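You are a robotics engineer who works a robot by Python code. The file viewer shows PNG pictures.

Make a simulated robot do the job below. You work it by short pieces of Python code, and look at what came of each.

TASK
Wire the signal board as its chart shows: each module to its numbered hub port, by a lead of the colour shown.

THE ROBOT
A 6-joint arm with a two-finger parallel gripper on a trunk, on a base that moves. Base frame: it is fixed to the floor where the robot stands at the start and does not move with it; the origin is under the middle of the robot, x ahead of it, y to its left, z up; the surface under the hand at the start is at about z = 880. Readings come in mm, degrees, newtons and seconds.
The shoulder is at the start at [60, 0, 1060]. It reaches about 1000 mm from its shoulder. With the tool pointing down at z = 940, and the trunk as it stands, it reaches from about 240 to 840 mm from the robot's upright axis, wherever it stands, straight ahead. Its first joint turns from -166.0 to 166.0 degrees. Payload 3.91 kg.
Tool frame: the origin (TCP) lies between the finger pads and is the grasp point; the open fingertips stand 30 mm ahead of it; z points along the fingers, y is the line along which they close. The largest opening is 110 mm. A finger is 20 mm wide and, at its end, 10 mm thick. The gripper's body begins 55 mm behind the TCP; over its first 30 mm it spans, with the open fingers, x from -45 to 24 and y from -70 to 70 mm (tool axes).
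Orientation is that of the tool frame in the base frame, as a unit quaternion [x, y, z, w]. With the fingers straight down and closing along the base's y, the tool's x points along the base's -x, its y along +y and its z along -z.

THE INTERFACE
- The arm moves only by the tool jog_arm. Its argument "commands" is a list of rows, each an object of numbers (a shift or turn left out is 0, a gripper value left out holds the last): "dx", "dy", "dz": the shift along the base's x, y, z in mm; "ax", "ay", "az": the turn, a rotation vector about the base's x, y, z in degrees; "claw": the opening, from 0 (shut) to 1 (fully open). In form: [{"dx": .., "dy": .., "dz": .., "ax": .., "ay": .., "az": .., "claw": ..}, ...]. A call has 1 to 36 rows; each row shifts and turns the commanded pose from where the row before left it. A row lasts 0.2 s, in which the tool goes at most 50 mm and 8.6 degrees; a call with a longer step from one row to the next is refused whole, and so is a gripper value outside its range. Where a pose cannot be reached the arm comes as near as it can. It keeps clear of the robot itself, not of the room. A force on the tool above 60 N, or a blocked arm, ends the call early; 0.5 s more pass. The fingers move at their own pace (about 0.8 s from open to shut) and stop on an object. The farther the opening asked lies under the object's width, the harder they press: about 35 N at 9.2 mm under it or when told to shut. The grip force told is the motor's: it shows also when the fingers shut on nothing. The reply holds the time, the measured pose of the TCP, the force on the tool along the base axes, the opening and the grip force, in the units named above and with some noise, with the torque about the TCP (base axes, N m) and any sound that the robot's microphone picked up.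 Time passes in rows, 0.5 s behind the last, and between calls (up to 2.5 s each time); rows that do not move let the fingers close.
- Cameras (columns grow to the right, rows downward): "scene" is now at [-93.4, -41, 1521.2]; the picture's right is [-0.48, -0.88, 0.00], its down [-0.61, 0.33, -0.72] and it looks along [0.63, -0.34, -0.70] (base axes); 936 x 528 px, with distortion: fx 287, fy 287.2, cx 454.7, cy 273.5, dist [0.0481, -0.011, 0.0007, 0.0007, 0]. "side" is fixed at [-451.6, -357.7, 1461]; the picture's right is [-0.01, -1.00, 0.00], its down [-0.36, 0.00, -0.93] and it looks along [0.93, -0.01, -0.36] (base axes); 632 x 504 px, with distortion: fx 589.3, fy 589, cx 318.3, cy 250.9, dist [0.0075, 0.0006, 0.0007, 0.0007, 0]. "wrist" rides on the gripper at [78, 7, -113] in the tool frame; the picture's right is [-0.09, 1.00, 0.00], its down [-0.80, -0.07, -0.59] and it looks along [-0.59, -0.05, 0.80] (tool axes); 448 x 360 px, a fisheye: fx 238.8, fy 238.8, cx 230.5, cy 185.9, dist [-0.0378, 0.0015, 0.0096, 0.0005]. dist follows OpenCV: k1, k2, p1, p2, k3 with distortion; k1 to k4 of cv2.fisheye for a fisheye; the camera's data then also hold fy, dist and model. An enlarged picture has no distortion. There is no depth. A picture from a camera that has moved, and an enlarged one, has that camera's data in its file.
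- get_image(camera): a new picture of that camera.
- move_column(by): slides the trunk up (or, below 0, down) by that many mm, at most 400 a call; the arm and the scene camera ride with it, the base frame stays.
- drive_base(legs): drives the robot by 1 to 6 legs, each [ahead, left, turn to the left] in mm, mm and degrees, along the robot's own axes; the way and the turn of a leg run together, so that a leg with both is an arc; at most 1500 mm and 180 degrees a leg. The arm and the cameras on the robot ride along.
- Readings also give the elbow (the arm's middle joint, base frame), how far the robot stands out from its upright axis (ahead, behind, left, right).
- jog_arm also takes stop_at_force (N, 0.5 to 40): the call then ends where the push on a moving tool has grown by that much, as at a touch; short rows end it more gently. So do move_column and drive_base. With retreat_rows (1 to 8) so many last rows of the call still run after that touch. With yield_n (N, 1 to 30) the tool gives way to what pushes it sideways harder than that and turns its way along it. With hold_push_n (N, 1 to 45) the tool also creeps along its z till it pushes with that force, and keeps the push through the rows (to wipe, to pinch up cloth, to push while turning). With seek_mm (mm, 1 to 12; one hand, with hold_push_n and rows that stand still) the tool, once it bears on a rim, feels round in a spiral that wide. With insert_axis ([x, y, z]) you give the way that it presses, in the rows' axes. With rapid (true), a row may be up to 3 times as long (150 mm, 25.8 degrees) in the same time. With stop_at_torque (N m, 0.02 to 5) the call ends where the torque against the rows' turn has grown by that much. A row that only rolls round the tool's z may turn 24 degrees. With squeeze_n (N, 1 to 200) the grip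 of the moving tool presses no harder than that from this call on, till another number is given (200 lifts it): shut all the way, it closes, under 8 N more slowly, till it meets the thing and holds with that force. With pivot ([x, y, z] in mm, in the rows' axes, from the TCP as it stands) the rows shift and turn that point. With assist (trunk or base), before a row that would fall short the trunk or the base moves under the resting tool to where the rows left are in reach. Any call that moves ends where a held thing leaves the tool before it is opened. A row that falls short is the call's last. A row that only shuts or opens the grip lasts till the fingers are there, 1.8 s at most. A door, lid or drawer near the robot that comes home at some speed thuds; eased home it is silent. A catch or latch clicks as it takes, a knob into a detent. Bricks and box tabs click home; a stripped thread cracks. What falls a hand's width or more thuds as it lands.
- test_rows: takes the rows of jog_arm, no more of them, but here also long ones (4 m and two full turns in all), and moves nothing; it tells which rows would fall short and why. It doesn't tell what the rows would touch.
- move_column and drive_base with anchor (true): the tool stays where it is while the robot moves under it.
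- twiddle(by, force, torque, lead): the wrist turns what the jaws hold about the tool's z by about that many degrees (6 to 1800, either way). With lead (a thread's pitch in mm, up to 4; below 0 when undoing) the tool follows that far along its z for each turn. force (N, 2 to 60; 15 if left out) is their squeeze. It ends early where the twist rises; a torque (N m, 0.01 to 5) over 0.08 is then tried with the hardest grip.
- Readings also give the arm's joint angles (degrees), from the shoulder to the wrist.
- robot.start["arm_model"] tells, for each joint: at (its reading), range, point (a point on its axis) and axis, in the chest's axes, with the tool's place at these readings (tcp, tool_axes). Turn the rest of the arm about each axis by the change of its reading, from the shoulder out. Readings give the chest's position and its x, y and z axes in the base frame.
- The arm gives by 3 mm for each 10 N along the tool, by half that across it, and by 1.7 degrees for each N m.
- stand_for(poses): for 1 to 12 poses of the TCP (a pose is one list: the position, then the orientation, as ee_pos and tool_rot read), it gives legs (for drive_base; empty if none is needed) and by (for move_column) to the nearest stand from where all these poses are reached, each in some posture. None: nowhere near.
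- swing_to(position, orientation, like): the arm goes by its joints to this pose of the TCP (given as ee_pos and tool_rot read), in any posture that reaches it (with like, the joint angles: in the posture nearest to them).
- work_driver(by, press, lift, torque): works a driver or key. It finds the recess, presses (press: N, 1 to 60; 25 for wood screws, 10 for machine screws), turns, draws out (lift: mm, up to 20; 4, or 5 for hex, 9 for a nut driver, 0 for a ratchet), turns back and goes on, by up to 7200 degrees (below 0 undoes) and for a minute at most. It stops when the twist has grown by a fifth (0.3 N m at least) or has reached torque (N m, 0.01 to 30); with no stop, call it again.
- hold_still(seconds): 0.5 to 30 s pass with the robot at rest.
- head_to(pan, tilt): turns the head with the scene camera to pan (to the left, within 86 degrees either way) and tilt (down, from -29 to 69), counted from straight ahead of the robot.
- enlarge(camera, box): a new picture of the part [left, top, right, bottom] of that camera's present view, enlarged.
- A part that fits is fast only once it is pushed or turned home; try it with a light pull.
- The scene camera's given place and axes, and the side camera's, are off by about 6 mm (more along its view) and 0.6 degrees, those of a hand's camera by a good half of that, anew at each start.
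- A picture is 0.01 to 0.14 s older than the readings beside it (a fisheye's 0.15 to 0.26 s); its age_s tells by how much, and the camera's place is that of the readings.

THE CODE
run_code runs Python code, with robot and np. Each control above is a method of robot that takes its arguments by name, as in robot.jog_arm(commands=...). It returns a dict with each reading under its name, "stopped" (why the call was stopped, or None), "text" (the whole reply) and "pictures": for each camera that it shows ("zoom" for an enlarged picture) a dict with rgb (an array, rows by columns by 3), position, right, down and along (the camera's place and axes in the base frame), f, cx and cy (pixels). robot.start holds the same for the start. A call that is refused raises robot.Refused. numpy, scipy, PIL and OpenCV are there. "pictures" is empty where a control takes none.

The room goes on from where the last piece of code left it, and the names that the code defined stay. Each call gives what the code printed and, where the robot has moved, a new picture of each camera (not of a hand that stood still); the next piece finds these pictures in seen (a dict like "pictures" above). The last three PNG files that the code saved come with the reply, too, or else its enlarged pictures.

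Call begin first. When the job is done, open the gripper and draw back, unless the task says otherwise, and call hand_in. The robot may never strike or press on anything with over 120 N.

Request:
begin()

```text
The code runs in /workdir/runs/start0.
time_s: 0.0
ee_pos: [462.3, -7.1, 1217.5]
tool_rot: [-0.001, 1.0, 0.0, 0.001]
ft_force: [-0.2, -0.3, -0.4]
ft_torque: [0.01, 0.04, -0.02]
finger_gap: 109.9
grip_force: 0.0
joint angles: [-8.3, 11.8, 0.0, 81.1, 0.0, 87.1, 8.3]
elbow: [102.3, 5.5, 1493.2]
trunk travel left (down, up): [-475.0, 65.0]
robot x, y, heading: [0.0, -0.6, -0.1]
stands out: [507.0, 280.0, 280.0, 280.0]
chest position: [1.1, 0.3, 1059.2]
chest axes: [[1.0, 0.0, -0.0005], [0.0, 1.0, 0.0], [0.0005, 0.0, 1.0]]
head pan, tilt: [-28.4, 44.1]
at 0 s; pictures: scene, wrist, side
```

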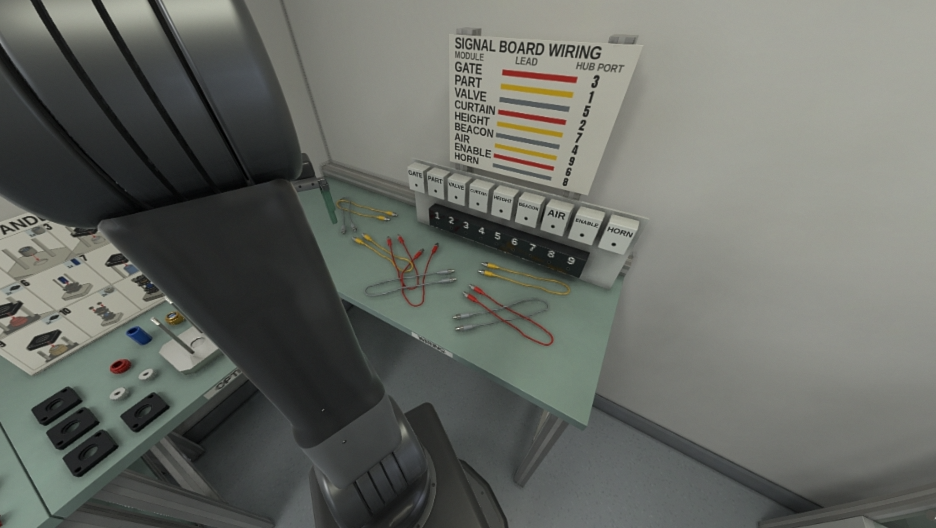

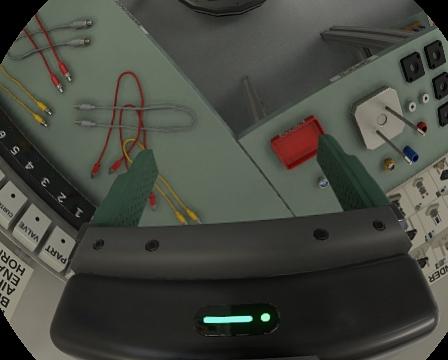

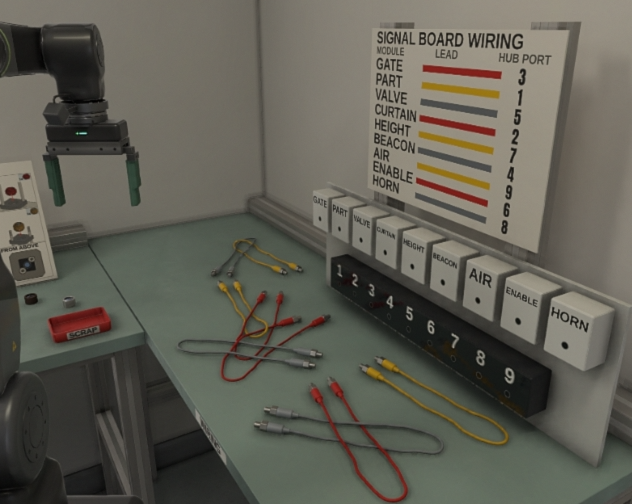

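```python
import time, json
print(robot.start.keys())
print(robot.start['arm_model'])
for k,v in robot.start['pictures'].items():
    print(k,{a:b for a,b in v.items() if a!='rgb'})
r=robot.enlarge(camera='side', box=[350,10,600,260])
print({a:b for a,b in r['pictures']['zoom'].items() if a!='rgb'}, r['pictures']['zoom']['rgb'].shape)
r=robot.enlarge(camera='side', box=[300,170,632,470])
r=robot.enlarge(camera='scene', box=[310,150,650,370])
```

```text
dict_keys(['stopped', 'text', 'time_s', 'ee_pos', 'tool_rot', 'ft_force', 'ft_torque', 'finger_gap', 'grip_force', 'joint angles', 'elbow', 'trunk travel left (down, up)', 'robot x, y, heading', 'stands out', 'chest position', 'chest axes', 'head pan, tilt', 'pictures', 'arm_model'])
{'at': [-8.29, 11.8, 0.0, 81.06, -0.01, 87.13, 8.29], 'range': [[-164.0, 164.0], [-84.0, 118.0], [0.0, 0.0], [2.0, 152.0], [-164.0, 164.0], [-115.0, 115.0], [-172.0, 172.0]], 'point': [[59.6, 0.0, -179.9], [59.5, 0.0, 0.1], [85.5, 3.8, 126.4], [97.9, 5.6, 431.3], [209.3, 21.8, 375.7], [460.6, -7.3, 363.5], [460.6, -7.4, 293.5]], 'axis': [[0.0005, 0.0, -1.0], [-0.1443, 0.9895, 0.0], [0.0, 0.0, 0.0], [-0.1443, 0.9895, 0.0], [0.9883, 0.1441, -0.0495], [-0.1443, 0.9895, -0.0001], [0.0005, 0.0, -1.0]], 'slides': [False, False, False, False, False, False, False], 'tcp': [460.7, -7.4, 158.5], 'tool_axes': [[-1.0, -0.0001, -0.0005], [-0.0001, 1.0, 0.0], [0.0005, 0.0, -1.0]]}
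scene {'position': array([ -93.4,  -41. , 1521.2]), 'right': array([-4.761e-01, -8.794e-01,  3.000e-04]), 'down': array([-0.612 ,  0.3311, -0.7182]), 'along': array([ 0.6315, -0.3421, -0.6958]), 'f': 287.0, 'cx': 454.7, 'cy': 273.5, 'fy': 287.2, 'dist': array([ 0.0481, -0.011 ,  0.0007,  0.0007,  0.    ]), 'model': 'radial', 'age_s': 0.04}
wrist {'position': array([ 382.5,   -1.5, 1329.3]), 'right': array([ 8.700e-02,  9.962e-01, -1.000e-04]), 'down': array([ 0.8009, -0.0699,  0.5947]), 'along': array([ 0.5924, -0.0519, -0.804 ]), 'f': 238.8, 'cx': 230.5, 'cy': 185.9, 'fy': 238.8, 'dist': array([-0.0378,  0.0015,  0.0096,  0.0005]), 'model': 'fisheye', 'age_s': 0.193}
side {'position': array([-451.6, -357.7, 1461. ]), 'right': array([-0.0095, -1.    ,  0.    ]), 'down': array([-0.3628,  0.0034, -0.9318]), 'along': array([ 0.9318, -0.0088, -0.3629]), 'f': 589.3, 'cx': 318.3, 'cy': 250.9, 'fy': 589.0, 'dist': array([0.0075, 0.0006, 0.0007, 0.0007, 0.    ]), 'model': 'radial', 'age_s': 0.034}
{'position': array([-451.6, -357.7, 1461. ]), 'right': array([-0.0095, -1.    ,  0.    ]), 'down': array([-0.3628,  0.0034, -0.9318]), 'along': array([ 0.9318, -0.0088, -0.3629]), 'f': 1188.7, 'cx': 0.6, 'cy': 485.8, 'age_s': 0.034} (504, 632, 3)
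at 0 s; pictures: 002_zoom.png, 003_zoom.png, 004_zoom.png
```

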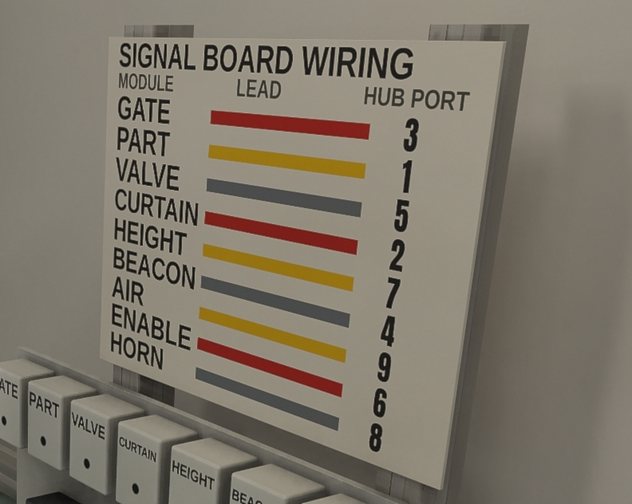

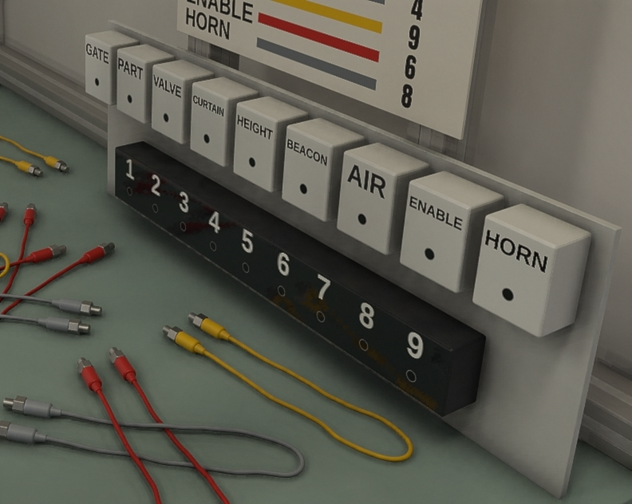

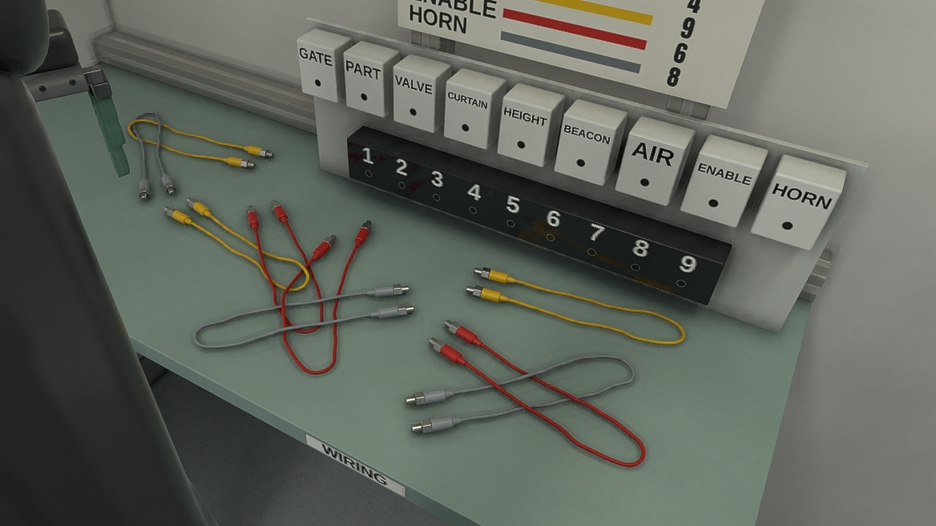

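```python
import cv2, numpy as np
from PIL import Image, ImageDraw
from scipy.spatial.transform import Rotation as Rot
np.set_printoptions(precision=2, suppress=True, linewidth=160)
def camR(c):
    R=np.array([c['right'],c['down'],c['along']],float).T
    u,s,vt=np.linalg.svd(R); return u@vt
def Kof(c):
    return np.array([[c['f'],0,c['cx']],[0,c.get('fy',c['f']),c['cy']],[0,0,1.]])
def rays(c,px):
    px=np.array(px,float).reshape(-1,1,2)
    K=Kof(c)
    if c.get('model')=='fisheye':
        n=cv2.fisheye.undistortPoints(px,K,np.array(c['dist'],float)).reshape(-1,2)
    elif c.get('dist') is not None:
        n=cv2.undistortPoints(px,K,np.array(c['dist'],float)).reshape(-1,2)
    else:
        n=(px.reshape(-1,2)-[c['cx'],c['cy']])/[K[0,0],K[1,1]]
    d=np.c_[n,np.ones(len(n))]@camR(c).T
    return d/np.linalg.norm(d,axis=1)[:,None]
def proj(c,P):
    P=np.array(P,float).reshape(-1,3)
    q=(P-c['position'])@camR(c)
    K=Kof(c)
    if c.get('model')=='fisheye':
        r=np.hypot(q[:,0],q[:,1]); th=np.arctan2(r,q[:,2]); k=c['dist']
        td=th*(1+k[0]*th**2+k[1]*th**4+k[2]*th**6+k[3]*th**8)
        s=td/np.maximum(r,1e-9)
        return np.c_[K[0,0]*q[:,0]*s+K[0,2],K[1,1]*q[:,1]*s+K[1,2]]
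    x=q[:,0]/q[:,2]; y=q[:,1]/q[:,2]
    if c.get('dist') is not None:
        k1,k2,p1,p2,k3=c['dist']; r2=x*x+y*y; f=1+k1*r2+k2*r2**2+k3*r2**3
        x,y=x*f+2*p1*x*y+p2*(r2+2*x*x), y*f+p1*(r2+2*y*y)+2*p2*x*y
    return np.c_[K[0,0]*x+K[0,2],K[1,1]*y+K[1,2]]
def onz(c,px,z):
    d=rays(c,px); t=(z-c['position'][2])/d[:,2]; return c['position']+d*t[:,None]
def onplane(c,px,p0,n):
    d=rays(c,px); t=((np.array(p0)-c['position'])@n)/(d@n); return c['position']+d*t[:,None]
def tri(obs):
    A=np.zeros((3,3));b=np.zeros(3);L=[]
    for c,px in obs:
        d=rays(c,px)[0]; M=np.eye(3)-np.outer(d,d); A+=M; b+=M@c['position']; L.append((M,c['position']))
    p=np.linalg.solve(A,b)
    return p,np.array([np.linalg.norm(M@(p-o)) for M,o in L])
def ortho(c,o,u,v,W,H,s):
    # picture of a plane: pixel (i,j) -> o+u*i/s+v*j/s
    ii,jj=np.meshgrid(np.arange(W),np.arange(H))
    P=np.array(o)+ii.reshape(-1,1)/s*np.array(u)+jj.reshape(-1,1)/s*np.array(v)
    m=proj(c,P).astype(np.float32).reshape(H,W,2)
    return cv2.remap(c['rgb'],m[...,0],m[...,1],cv2.INTER_CUBIC)
def save(im,name):
    Image.fromarray(np.ascontiguousarray(im)).save(name)
def zoom(cam,box):
    return robot.enlarge(camera=cam,box=[int(round(b)) for b in box])['pictures']['zoom']
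S0=robot.start['pictures']
z1=zoom('side',[300,170,632,470]); z2=zoom('scene',[310,150,650,370])
sideM=[(97,81),(129,99),(166,117),(207,139),(252,162),(303,189),(362,219),(429,254),(508,295)]
scM=[(318,83),(364,97),(414,112),(465,128),(521,145),(581,163),(645,182),(713,203),(787,226)]
sideH=[(130,191),(155,208),(183,226),(213,245),(246,267),(281,291),(320,316),(363,345),(411,376)]
scH=[(369,173),(402,185),(436,197),(473,210),(511,223),(550,237),(592,251),(636,267),(681,283)]
for a,b in list(zip(sideM,scM))+list(zip(sideH,scH)):
    print(tri([(z1,a),(z2,b)]))
za=zoom('side',[350,345,430,405]); zb=zoom('side',[245,380,350,445]); zc=zoom('side',[470,310,590,420])
```

```text
(array([ 791.04, -370.52, 1049.76]), array([5.65, 5.65]))
(array([ 720.75, -410.2 , 1049.7 ]), array([4.79, 4.79]))
(array([ 648.43, -450.74, 1051.71]), array([5.22, 5.22]))
(array([ 583.83, -492.05, 1049.04]), array([5.1, 5.1]))
(array([ 512.29, -531.31, 1050.81]), array([5.16, 5.16]))
(array([ 442.09, -571.06, 1051.53]), array([4.69, 4.69]))
(array([ 373.64, -611.77, 1051.86]), array([4.63, 4.63]))
(array([ 305.56, -652.01, 1051.4 ]), array([4.65, 4.65]))
(array([ 236.85, -693.04, 1050.73]), array([4.83, 4.83]))
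(array([ 720.57, -412.51,  922.95]), array([5.4, 5.4]))
(array([ 667.53, -441.52,  923.73]), array([5.3, 5.3]))
(array([ 618.28, -471.89,  922.94]), array([5.45, 5.45]))
(array([ 563.16, -501.09,  925.66]), array([5.71, 5.71]))
(array([ 512.61, -531.73,  925.09]), array([5.22, 5.22]))
(array([ 462.09, -561.32,  924.33]), array([4.88, 4.88]))
(array([ 409.91, -591.06,  925.96]), array([4.59, 4.59]))
(array([ 357.44, -620.74,  925.96]), array([4.54, 4.54]))
(array([ 307.93, -651.63,  924.82]), array([4.78, 4.78]))
at 0 s; pictures: 007_zoom.png, 008_zoom.png, 009_zoom.png
```

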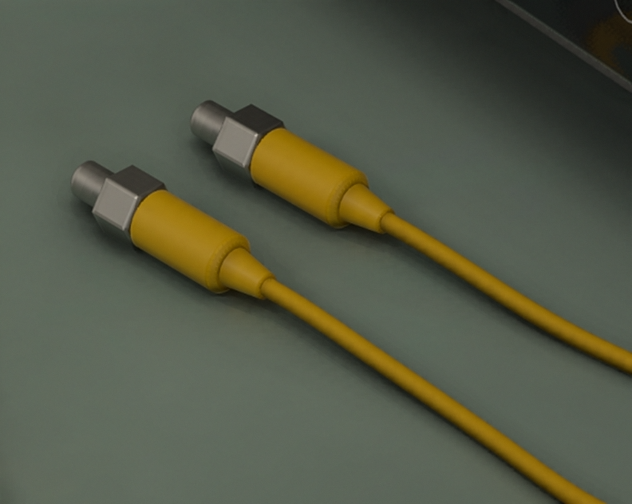

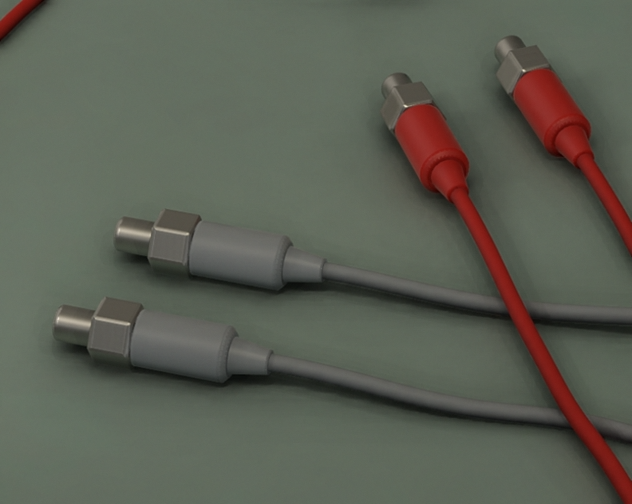

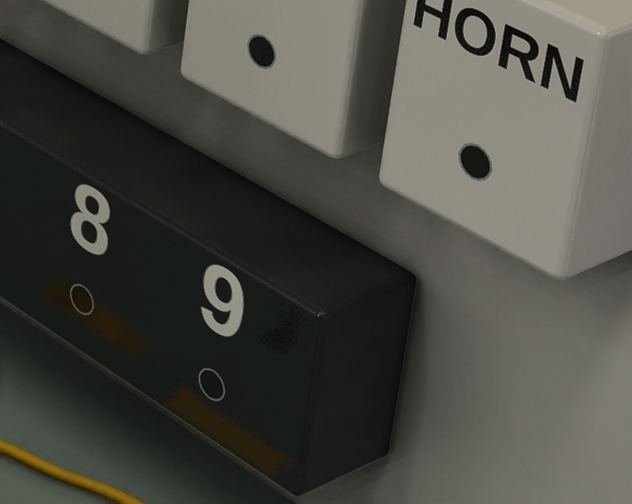

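```python
Uv=np.array([-0.866,-0.5,0]); Nv=np.array([0.5,-0.866,0]); Zv=np.array([0,0,1.])
O=np.array([512.5,-531.5,0])
def B(u,n,z): return O+u*Uv+n*Nv+z*Zv
def toB(P):
    P=np.array(P,float)-O; return np.stack([P@Uv,P@Nv,P@Zv],-1)
def topview(c,u0,u1,n0,n1,s=1.2,z=884,grid=100):
    W=int((u1-u0)*s);H=int((n1-n0)*s)
    im=ortho(c,B(u0,n1,z),Uv,-Nv,W,H,s)
    im=Image.fromarray(im); d=ImageDraw.Draw(im)
    for u in range(int(np.ceil(u0/grid))*grid,int(u1)+1,grid):
        d.line([((u-u0)*s,0),((u-u0)*s,8)],fill=(255,255,255)); d.text(((u-u0)*s+2,8),str(u),fill=(255,255,255))
    for n in range(int(np.ceil(n0/grid))*grid,int(n1)+1,grid):
        d.line([(0,(n1-n)*s),(8,(n1-n)*s)],fill=(255,255,255)); d.text((10,(n1-n)*s),str(n),fill=(255,255,255))
    for u in range(int(np.ceil(u0/grid))*grid,int(u1)+1,grid):
        for n in range(int(np.ceil(n0/grid))*grid,int(n1)+1,grid):
            x,y=(u-u0)*s,(n1-n)*s; d.ellipse([x-1,y-1,x+1,y+1],fill=(255,255,255))
    return np.array(im)
save(topview(z2,-750,500,-450,100,1.1),'top.png')
z3=zoom('side',[150,220,480,504])
save(topview(z3,-750,500,-450,100,1.1),'top2.png')
```

```text
at 0 s; pictures: top.png, top2.png
```

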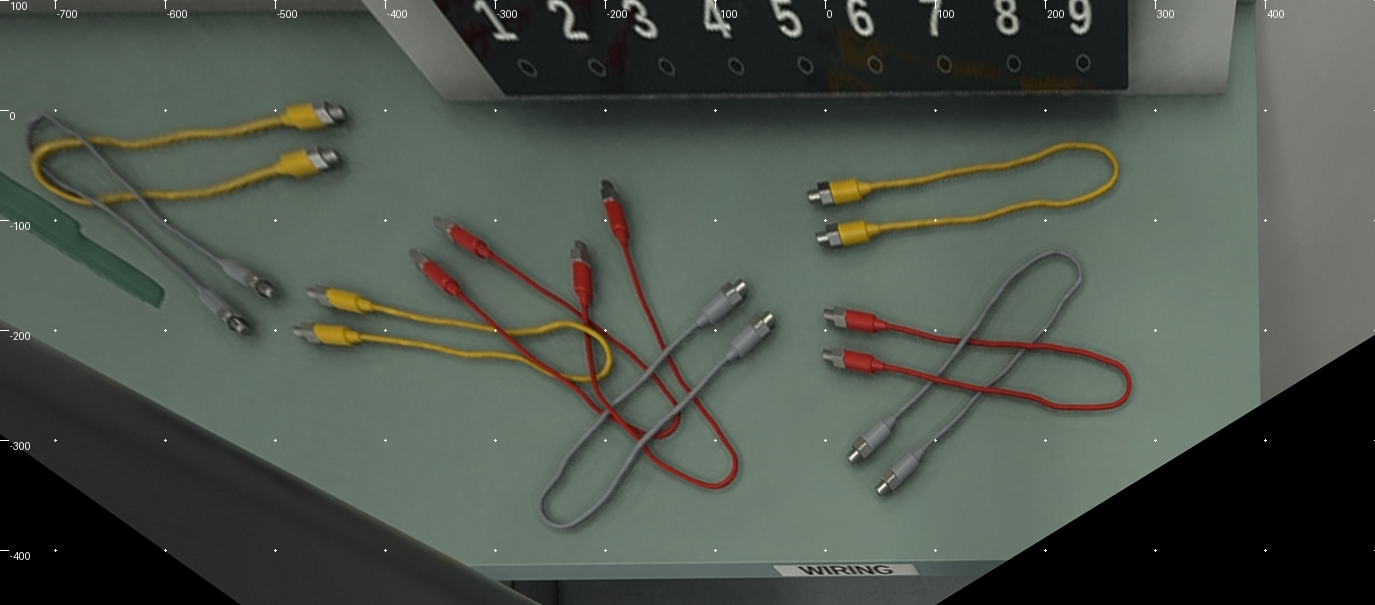

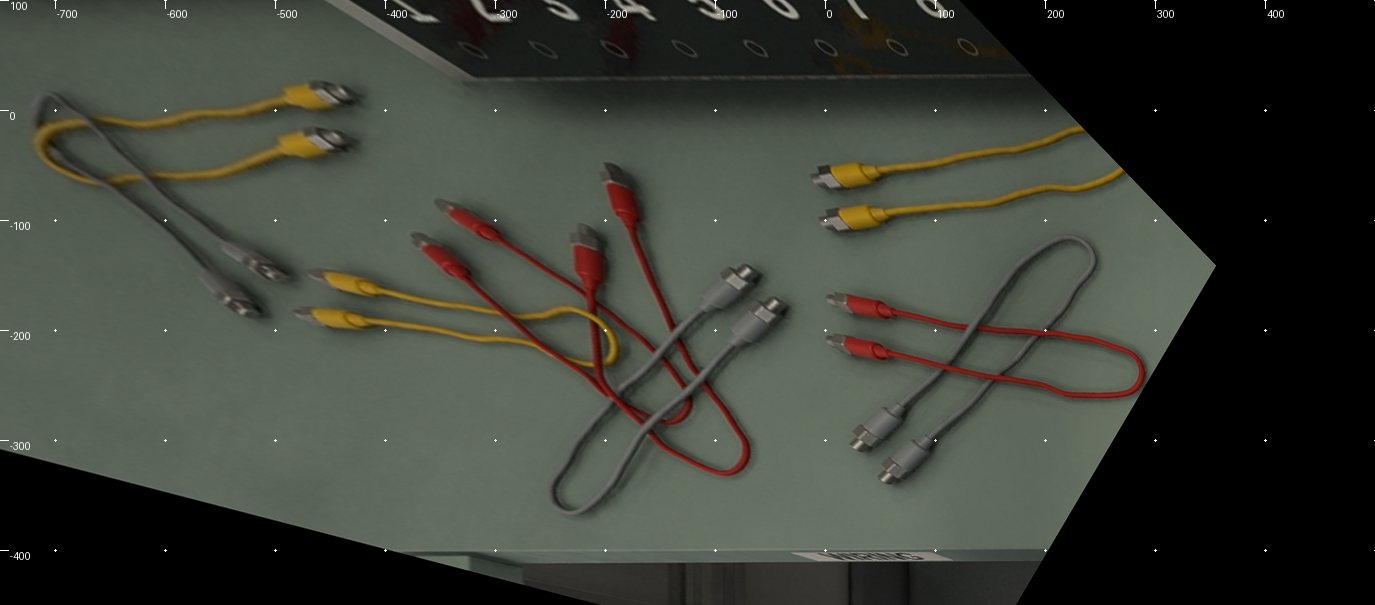

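```python
for i in range(4):
    r=robot.hold_still(seconds=0.5); print(r['ee_pos'],r['tool_rot'],r['ft_force'],r['joint angles'],r['robot x, y, heading'],r['chest position'])
r=robot.head_to(pan=10,tilt=65); print(r['text']); 
a=robot.get_image(camera='scene')['pictures']['scene']; save(a['rgb'],'a.png')
r=robot.head_to(pan=-80,tilt=60); 
b=robot.get_image(camera='scene')['pictures']['scene']; save(b['rgb'],'b.png')
print(a['position'],b['position'])
r=robot.head_to(pan=-45,tilt=40); 
```

```text
[462.3, -7.2, 1217.6] [-0.001, 1.0, 0.0, 0.001] [0.1, -0.4, 0.0] [-8.3, 11.8, 0.0, 81.1, 0.0, 87.1, 8.3] [0.0, -0.6, -0.1] [1.1, 0.3, 1059.2]
[462.3, -7.1, 1217.6] [-0.001, 1.0, 0.0, 0.001] [-0.7, 0.0, 0.2] [-8.3, 11.8, 0.0, 81.1, 0.0, 87.1, 8.3] [0.0, -0.6, -0.1] [1.1, 0.3, 1059.2]
[462.3, -7.2, 1217.6] [-0.001, 1.0, 0.0, 0.001] [0.5, 0.8, 0.2] [-8.3, 11.8, 0.0, 81.1, 0.0, 87.1, 8.3] [0.0, -0.6, -0.1] [1.1, 0.3, 1059.2]
[462.3, -7.1, 1217.6] [-0.001, 1.0, 0.0, 0.001] [0.1, 0.9, -0.1] [-8.3, 11.8, 0.0, 81.1, 0.0, 87.1, 8.3] [0.0, -0.6, -0.1] [1.1, 0.3, 1059.2]
time_s: 3.5
ee_pos: [462.3, -7.1, 1217.6]
tool_rot: [-0.001, 1.0, 0.0, 0.001]
ft_force: [-0.7, -0.1, 0.5]
ft_torque: [0.0, 0.0, -0.03]
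finger_gap: 109.9
grip_force: 0.0
joint angles: [-8.3, 11.8, 0.0, 81.1, 0.0, 87.1, 8.3]
elbow: [102.3, 5.5, 1493.2]
trunk travel left (down, up): [-475.0, 65.0]
robot x, y, heading: [0.0, -0.6, -0.1]
stands out: [507.0, 280.0, 280.0, 280.0]
chest position: [1.1, 0.4, 1059.2]
chest axes: [[1.0, 0.0, -0.0005], [0.0, 1.0, -0.0001], [0.0005, 0.0001, 1.0]]
head pan, tilt: [10.0, 65.1]
[-107.2   11.1 1493.5] [-157.1  -68.4 1499.4]
at 7 s; pictures: scene, wrist, side, a.png, b.png
```

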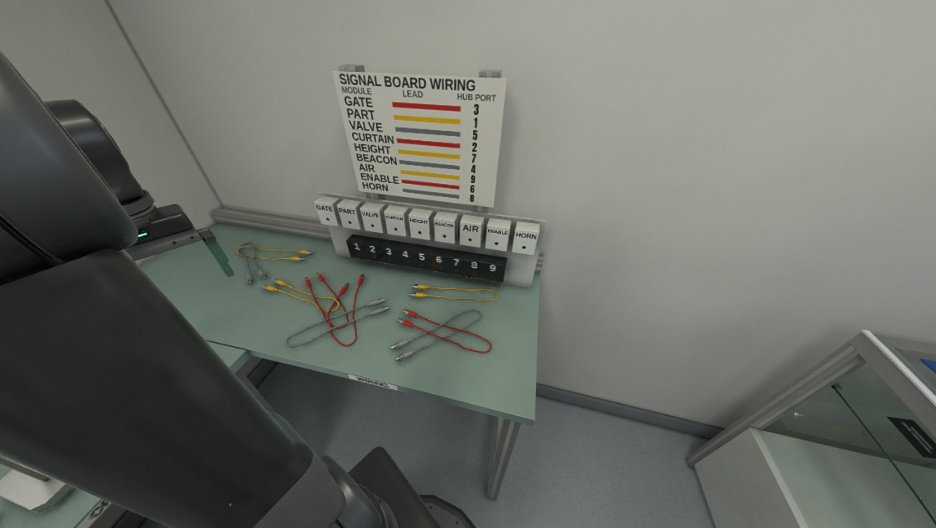

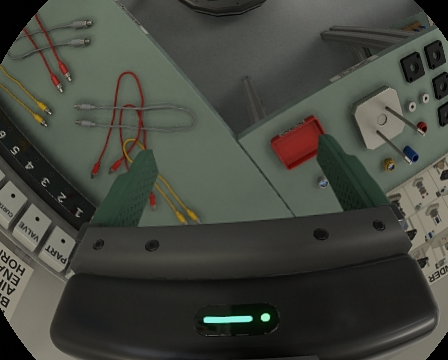

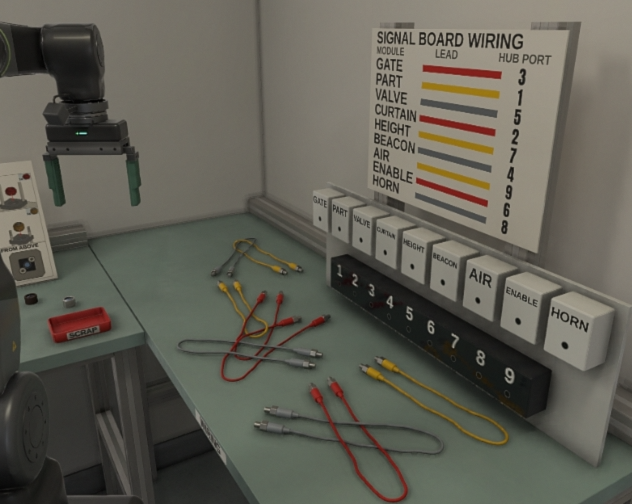

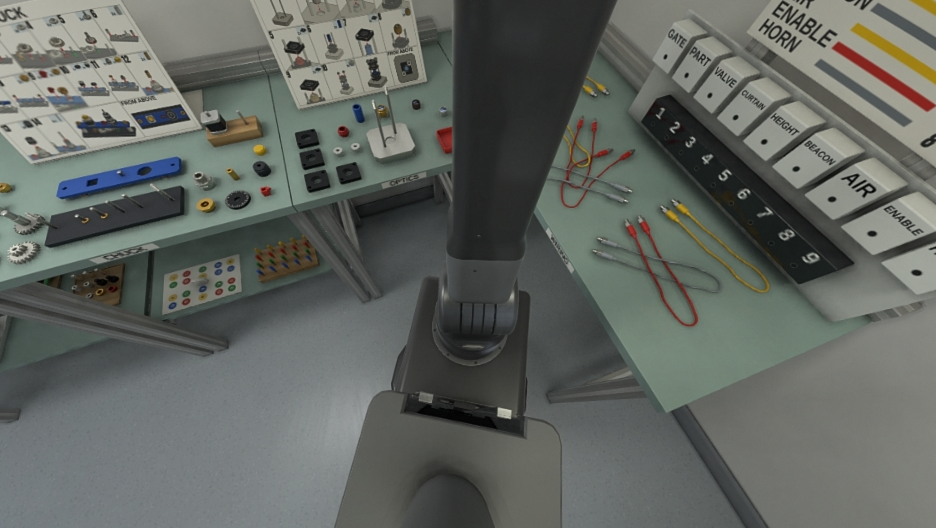

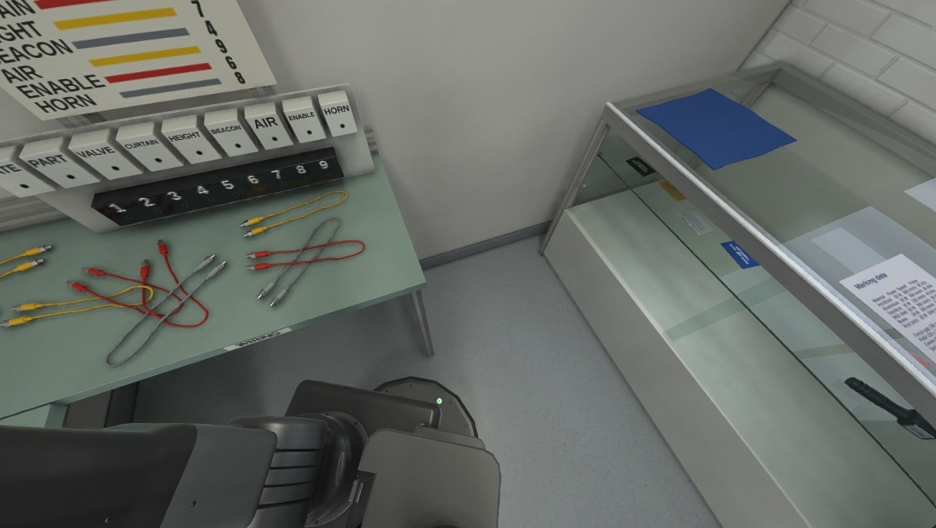

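```python
print('optics edge',toB(onz(a,[(292,207),(450,166)],880)))
print('wiring edge',toB(onz(a,[(535,215),(668,411)],880)))
print('optics leg foot',toB(onz(a,[(372,298),(225,348)],0)))
print('wiring leg foot',toB(onz(b,[(431,355)],0)))
w0=S0['wrist']; print('corner',toB(onz(w0,[(240,137)],880)), 'legs',toB(onz(w0,[(252,78),(323,35)],0)))
print('shelf',onz(a,[(425,278),(529,292)],880))
AM=robot.start['arm_model']
JI=[0,1,3,4,5,6]
AX=np.array(AM['axis'])[JI]; AX/=np.linalg.norm(AX,axis=1)[:,None]; PT=np.array(AM['point'])[JI]; Q0=np.array(AM['at'])[JI]; RNG=np.array(AM['range'])[JI]
TCP0=np.array(AM['tcp']); TR0=np.array(AM['tool_axes']).T
def fk(q,pts=False):
    R=np.eye(3);t=np.zeros(3);P=[]
    for i in range(6):
        P.append(R@PT[i]+t)
        Ri=Rot.from_rotvec(AX[i]*np.radians(q[i]-Q0[i])).as_matrix()
        t=R@(PT[i]-Ri@PT[i])+t; R=R@Ri
    if pts: return R@TCP0+t,R@TR0,np.array(P)
    return R@TCP0+t,R@TR0
from scipy.optimize import least_squares
ST={}
def upd(r):
    ST['r']=r; ST['p']=np.array(r['ee_pos']); ST['R']=Rot.from_quat(r['tool_rot']).as_matrix()
    ST['q']=np.array(r['joint angles'])[JI]; ST['cp']=np.array(r['chest position']); ST['cR']=np.array(r['chest axes']).T
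    return r
upd(robot.hold_still(seconds=0.5))
def ik(p,R,q0=None,cp=None,cR=None):
    cp=ST['cp'] if cp is None else cp; cR=ST['cR'] if cR is None else cR
    q0=ST['q'] if q0 is None else q0
    pl=cR.T@(p-cp); Rl=cR.T@R
    def f(q):
        a,b=fk(q); return np.r_[a-pl,300*Rot.from_matrix(b@Rl.T).as_rotvec()]
    s=least_squares(f,np.clip(q0,RNG[:,0]+.01,RNG[:,1]-.01),bounds=(RNG[:,0],RNG[:,1]))
    return s.x,np.linalg.norm(s.fun)
def toolR(yaw,t):
    # yaw: nose direction, deg, from +N toward -U (to the left); t: lean of fingers toward nose
    d=np.cos(np.radians(yaw))*Nv-np.sin(np.radians(yaw))*Uv; d/=np.linalg.norm(d)
    t=np.radians(t); z=np.sin(t)*d-np.cos(t)*Zv; x=-np.cos(t)*d-np.sin(t)*Zv
    return np.array([x,np.cross(z,x),z]).T
def seedq(p,yaw,cp):
    v=p-cp-np.array([60,0,0]); az=np.degrees(np.arctan2(v[1],v[0]))
    j7=((-60+yaw-az)+180)%360-180
    return np.array([-az,45,70,0,60,-j7])
print(fk(ST['q']))
for du in (0,-170):
    cp=ST['cp']+du*Uv
    print('shift',du)
    for nm,u,n,z,yaw,t in [('GATE',-320,-22,1051,0,30),('HORN',320,-22,1051,0,30),('h1',-240,-22,925,0,30),('h9',240,-22,925,0,30),('Y1',15,-108,888,95,30),('G1',72,-325,888,140,30),('G2',-90,-170,888,-45,30),('Y2',-440,-168,888,80,30),('Y3',-480,-42,888,-85,0),('Y3',-480,-42,888,-85,30),('G3',-525,-152,888,-135,0),('G3',-525,-152,888,-135,30)]:
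        R=toolR(yaw,t); p=B(u,n,z)-26*R[:,2]
        print(nm,*ik(p,R,seedq(p,yaw,cp),cp))
zoom('side',[30,100,170,215]);
```

```text
optics edge [[ -325.66 -1014.48   880.  ]
 [ -321.92  -580.26   880.  ]]
wiring edge [[ -87.83 -430.25  880.  ]
 [ 402.38 -402.99  880.  ]]
optics leg foot [[ -402.01 -1020.78     0.  ]
 [ -393.89 -1763.3      0.  ]]
wiring leg foot [[ 363.02 -337.86    0.  ]]
corner [[-333.15 -421.29  880.  ]] legs [[-418.77 -482.24    0.  ]
 [-401.67 -972.72    0.  ]]
shelf [[ 149.66  126.94  880.  ]
 [ 156.84 -114.3   880.  ]]
(array([460.61,  -7.31, 158.24]), array([[-1., -0.,  0.],
       [-0.,  1.,  0.],
       [-0.,  0., -1.]]))
shift 0
GATE [ 16.07  60.43  35.85 -22.91  63.08  50.66] 1.1155391655074763e-12
HORN [ 73.18  42.1   64.47   9.35  44.46 -18.17] 2.303167514290253e-13
h1 [ 21.37  60.59  58.02 -28.59  40.74  57.12] 2.0201642873936105e-13
h9 [65.15 49.39 75.4   5.98 25.42 -9.88] 4.913202130904618e-13
Y1 [  55.19   54.8    66.3    33.95   63.51 -106.93] 3.108822936387065e-13
G1 [  54.99   43.6    94.18   22.73   66.17 -148.7 ] 1.9383809549561612e-13
G2 [ 20.57  50.71  90.21 -44.41  45.33 118.12] 2.2349049251479096e-13
Y2 [ 12.7   63.98  48.05  22.71  44.35 -45.73] 3.443932618757972e-13
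Y3 [ 12.04  85.28   2.    -0.77  84.26 132.98] 78.88307345898768
Y3 [  6.66  88.4    2.   -22.49  96.48 134.02] 141.2823185866613
G3 [   4.67   85.01    2.     -0.43   88.26 -169.67] 43.968325372075874
G3 [   5.42   85.66    2.      4.05  107.18 -169.36] 141.80590571735718
shift -170
GATE [ 27.68  46.66  61.92 -21.3   47.43  43.49] 2.5856396614885093e-12
HORN [ 88.15  51.89  45.31  16.34  56.9  -33.95] 1.0286862283367187e-12
h1 [ 34.73  52.14  76.   -27.99  27.06  47.56] 3.401919610230978e-13
h9 [ 81.65  54.96  61.28  17.88  36.88 -33.44] 7.895944695440206e-13
Y1 [  71.27   57.37   61.28   30.12   72.99 -118.25] 4.0657830955635117e-13
G1 [  75.51   46.75   88.9    12.55   72.46 -162.3 ] 8.469110816791049e-12
G2 [ 39.82  45.09 105.61 -62.07  30.91 120.18] 2.9286296052921856e-12
Y2 [ 25.1   53.31  69.69  33.54  39.84 -67.96] 4.899179556241501e-13
Y3 [ 21.15  80.77  10.58  -0.01  88.64 123.85] 6.452676900174713e-13
Y3 [ 14.6   88.77   2.   -24.09 103.88 126.6 ] 41.178790218700726
G3 [ 15.13  68.22  37.13   3.95  74.1  172.  ] 43.60638739496449
G3 [ 13.65  86.29   3.37  -2.02 115.   172.  ] 62.86046540586816
at 7 s; pictures: scene, wrist, side, 022_zoom.png
```

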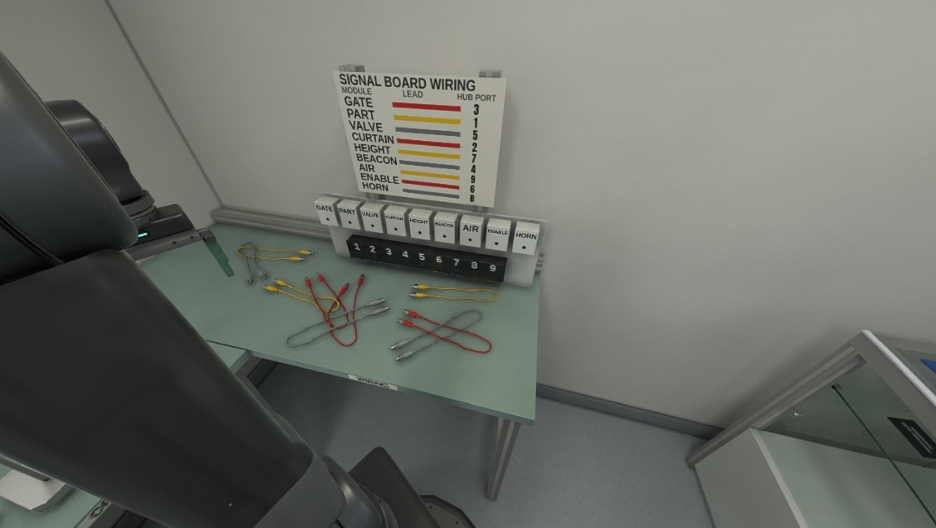

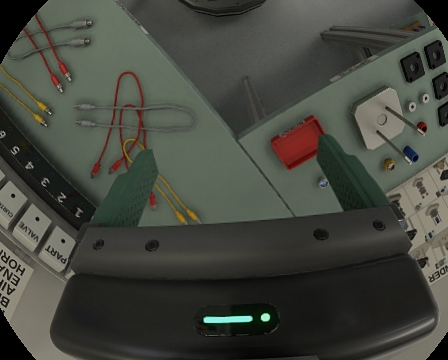

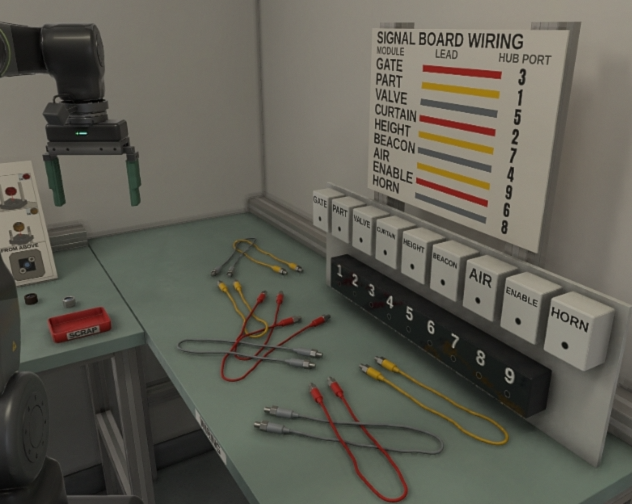

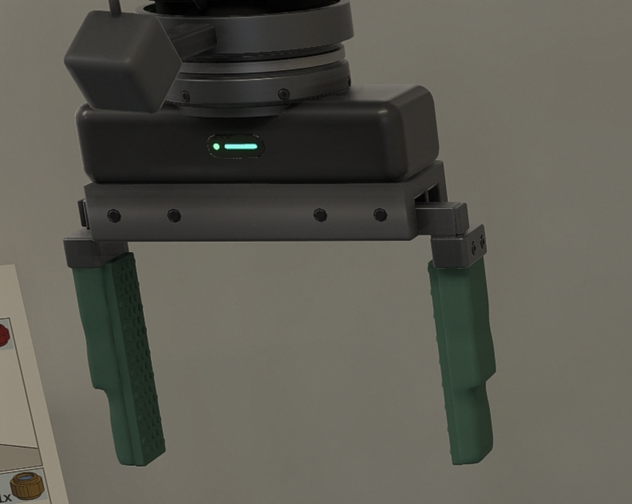

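```python
r=upd(robot.drive_base(legs=[[160,76,0]])); print(r['text'])
def rows_between(p0,R0,p1,R1,step=40,astep=7.5,claw=None,nmin=1):
    dp=p1-p0; rv=Rot.from_matrix(R1@R0.T).as_rotvec(degrees=True)
    n=max(nmin,int(np.ceil(np.linalg.norm(dp)/step)),int(np.ceil(np.linalg.norm(rv)/astep)))
    rows=[]
    for i in range(n):
        d=dict(dx=dp[0]/n,dy=dp[1]/n,dz=dp[2]/n,ax=rv[0]/n,ay=rv[1]/n,az=rv[2]/n)
        d={k:float(v) for k,v in d.items()}
        if claw is not None: d['claw']=float(claw)
        rows.append(d)
    return rows
def brief(r,tag=''):
    print(tag,'B',toB(r['ee_pos']),'F(u,n,z)',np.array([np.dot(r['ft_force'],v) for v in (Uv,Nv,Zv)]),'gap',r['finger_gap'],'grip',r['grip_force'],'q',np.array(r['joint angles'])[JI],'stop',r['stopped'], *[l for l in r['text'].split('\n') if 'sound' in l.lower() or 'hear' in l.lower()])
def goto(p,R=None,step=40,astep=7.5,claw=None,quiet=False,**kw):
    R=ST['R'] if R is None else R
    rows=rows_between(ST['p'],ST['R'],np.array(p,float),R,step,astep,claw)
    while rows:
        r=upd(robot.jog_arm(commands=rows[:36],**kw)); rows=rows[36:]
        if r['stopped']: break
    if not quiet or r['stopped']:
        brief(r); print('   err',ST['p']-p,Rot.from_matrix(ST['R']@R.T).as_rotvec(degrees=True))
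    return r
R=toolR(0,30)
goto(B(-200,-250,1200),R)
r=goto(B(0,-200,1100),R); print(r['text'])
robot.head_to(pan=-55,tilt=40);
```

```text
time_s: 9.2
ee_pos: [619.8, 70.5, 1216.7]
tool_rot: [-0.002, 1.0, 0.001, 0.0]
ft_force: [-0.8, -0.2, 0.2]
ft_torque: [-0.03, -0.02, -0.01]
finger_gap: 109.9
grip_force: 0.0
joint angles: [-8.3, 11.8, 0.0, 81.0, 0.0, 87.2, 8.3]
elbow: [256.1, 84.6, 1491.1]
trunk travel left (down, up): [-475.0, 65.0]
robot x, y, heading: [160.6, 81.4, -0.1]
stands out: [507.0, 280.0, 280.0, 280.0]
chest position: [158.1, 75.7, 1059.7]
chest axes: [[1.0, 0.0033, -0.0007], [-0.0033, 1.0, -0.0001], [0.0007, 0.0001, 1.0]]
head pan, tilt: [-45.0, 40.1]
 B [-201.04 -249.61 1199.4 ] F(u,n,z) [0.44 0.56 0.5 ] gap 109.9 grip 0.0 q [ 25.3   7.7  96.6 -20.9  52.4  44.5] stop None
   err [ 1.1  0.2 -0.6] [ 0.19 -0.11 -0.19]
 B [   2.1  -201.55 1100.8 ] F(u,n,z) [-0.11 -0.4  -0.6 ] gap 109.9 grip 0.1 q [ 57.8  15.8 101.8  -2.5  32.6   4.1] stop None
   err [-2.6  0.3  0.8] [0.04 0.27 0.07]
time_s: 13.9
ee_pos: [409.9, -358.0, 1100.8]
tool_rot: [0.482, 0.837, -0.13, 0.222]
ft_force: [-0.1, 0.4, -0.6]
ft_torque: [0.0, -0.02, -0.01]
finger_gap: 109.9
grip_force: 0.1
joint angles: [57.8, 15.8, 0.0, 101.8, -2.5, 32.6, 4.1]
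elbow: [253.0, 18.5, 1488.1]
joints allow a turn about the tool's z of: [170.0, -170.0]
trunk travel left (down, up): [-475.0, 65.0]
robot x, y, heading: [160.7, 81.5, -0.1]
stands out: [318.0, 280.0, 280.0, 487.0]
chest position: [157.5, 74.4, 1059.9]
chest axes: [[1.0, 0.0032, 0.0001], [-0.0032, 1.0, 0.0009], [0.0, -0.0009, 1.0]]
head pan, tilt: [-45.0, 40.1]
at 15 s; pictures: scene, wrist, side
```

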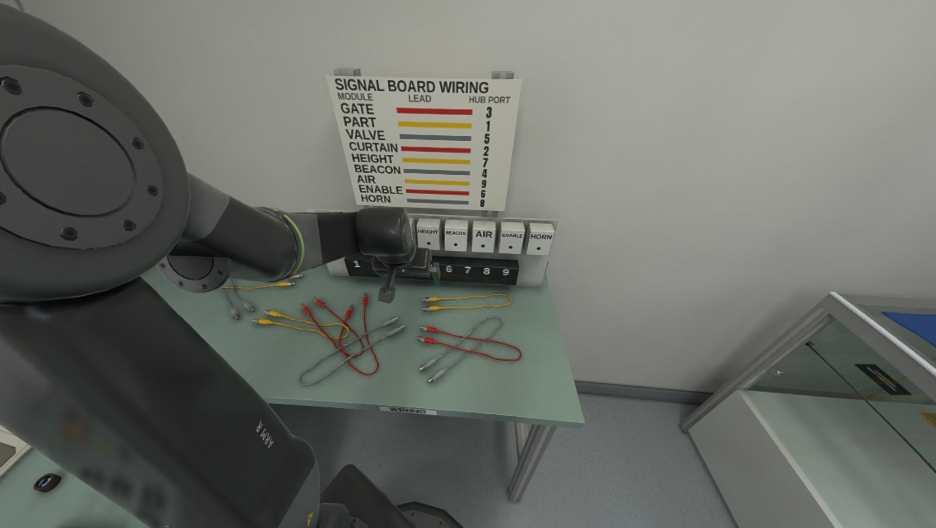

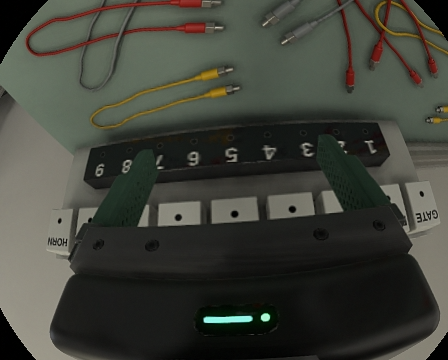

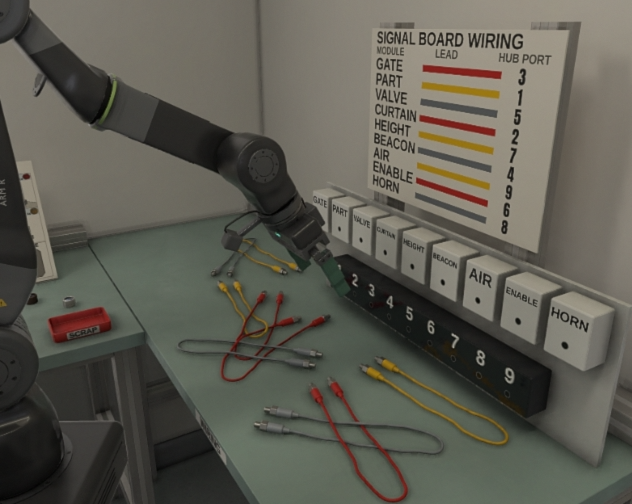

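```python
def still(s=0.5): return upd(robot.hold_still(seconds=s))
def img(cam): return robot.get_image(camera=cam)['pictures'][cam]
MODS=['GATE','PART','VALVE','CURTAIN','HEIGHT','BEACON','AIR','ENABLE','HORN']
SOCK={}
for i,m in enumerate(MODS): SOCK[m]=B((i-4)*80,0,1051)
for k in range(1,10): SOCK[k]=B((k-5)*60,0,925)
SZ={'wrist':(448,360),'side':(632,504),'scene':(936,528)}
def zoomat(cam,P,k=6,c=None):
    c=img(cam) if c is None else c
    x,y=proj(c,P)[0]; W,H=SZ[cam]; w,h=W/k,H/k
    x=np.clip(x,w/2,W-w/2); y=np.clip(y,h/2,H-h/2)
    z=zoom(cam,[x-w/2,y-h/2,x+w/2,y+h/2]); z['tp']=ST['p'].copy(); z['tR']=ST['R'].copy(); z['cam']=cam
    return z
still()
w=img('wrist'); print({a:b for a,b in w.items() if a!='rgb'})
print('in tool',ST['R'].T@(w['position']-ST['p']), ST['R'].T@camR(w))
za=zoomat('wrist',SOCK[5],6,w); print({a:b for a,b in za.items() if a!='rgb'}, proj(za,SOCK[5]))
zb=zoomat('wrist',SOCK['HEIGHT'],6,w); print(proj(zb,SOCK['HEIGHT']))
zc=zoomat('wrist',B(15,-90,888),4,w); print({a:b for a,b in zc.items() if a!='rgb'})
```

```text
{'position': array([ 352.8, -245.2, 1159.6]), 'right': array([0.9 , 0.43, 0.04]), 'down': array([ 0.14, -0.38,  0.91]), 'along': array([ 0.41, -0.82, -0.4 ]), 'f': 238.8, 'cx': 230.5, 'cy': 185.9, 'fy': 238.8, 'dist': array([-0.04,  0.  ,  0.01,  0.  ]), 'model': 'fisheye', 'age_s': 0.2}
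in tool [  79.78    6.22 -113.09] [[-0.09 -0.8  -0.59]
 [ 1.   -0.07 -0.05]
 [ 0.   -0.59  0.8 ]]
{'position': array([ 352.8, -245.2, 1159.6]), 'right': array([0.9 , 0.43, 0.04]), 'down': array([ 0.14, -0.38,  0.91]), 'along': array([ 0.41, -0.82, -0.4 ]), 'f': 1371.3, 'cx': 183.6, 'cy': 524.0, 'age_s': 0.2, 'tp': array([ 410.1, -357. , 1101.2]), 'tR': array([[-0.44,  0.87,  0.25],
       [ 0.75,  0.5 , -0.43],
       [-0.5 , -0.  , -0.87]]), 'cam': 'wrist'} [[222.25 234.66]]
[[222.07 219.77]]
{'position': array([ 352.8, -245.2, 1159.6]), 'right': array([0.9 , 0.43, 0.04]), 'down': array([ 0.14, -0.38,  0.91]), 'along': array([ 0.41, -0.82, -0.4 ]), 'f': 791.9, 'cx': 259.4, 'cy': 619.8, 'age_s': 0.2, 'tp': array([ 410.1, -357. , 1101.2]), 'tR': array([[-0.44,  0.87,  0.25],
       [ 0.75,  0.5 , -0.43],
       [-0.5 , -0.  , -0.87]]), 'cam': 'wrist'}
at 16 s; pictures: scene, wrist, side, 031_zoom.png, 032_zoom.png, 033_zoom.png
```

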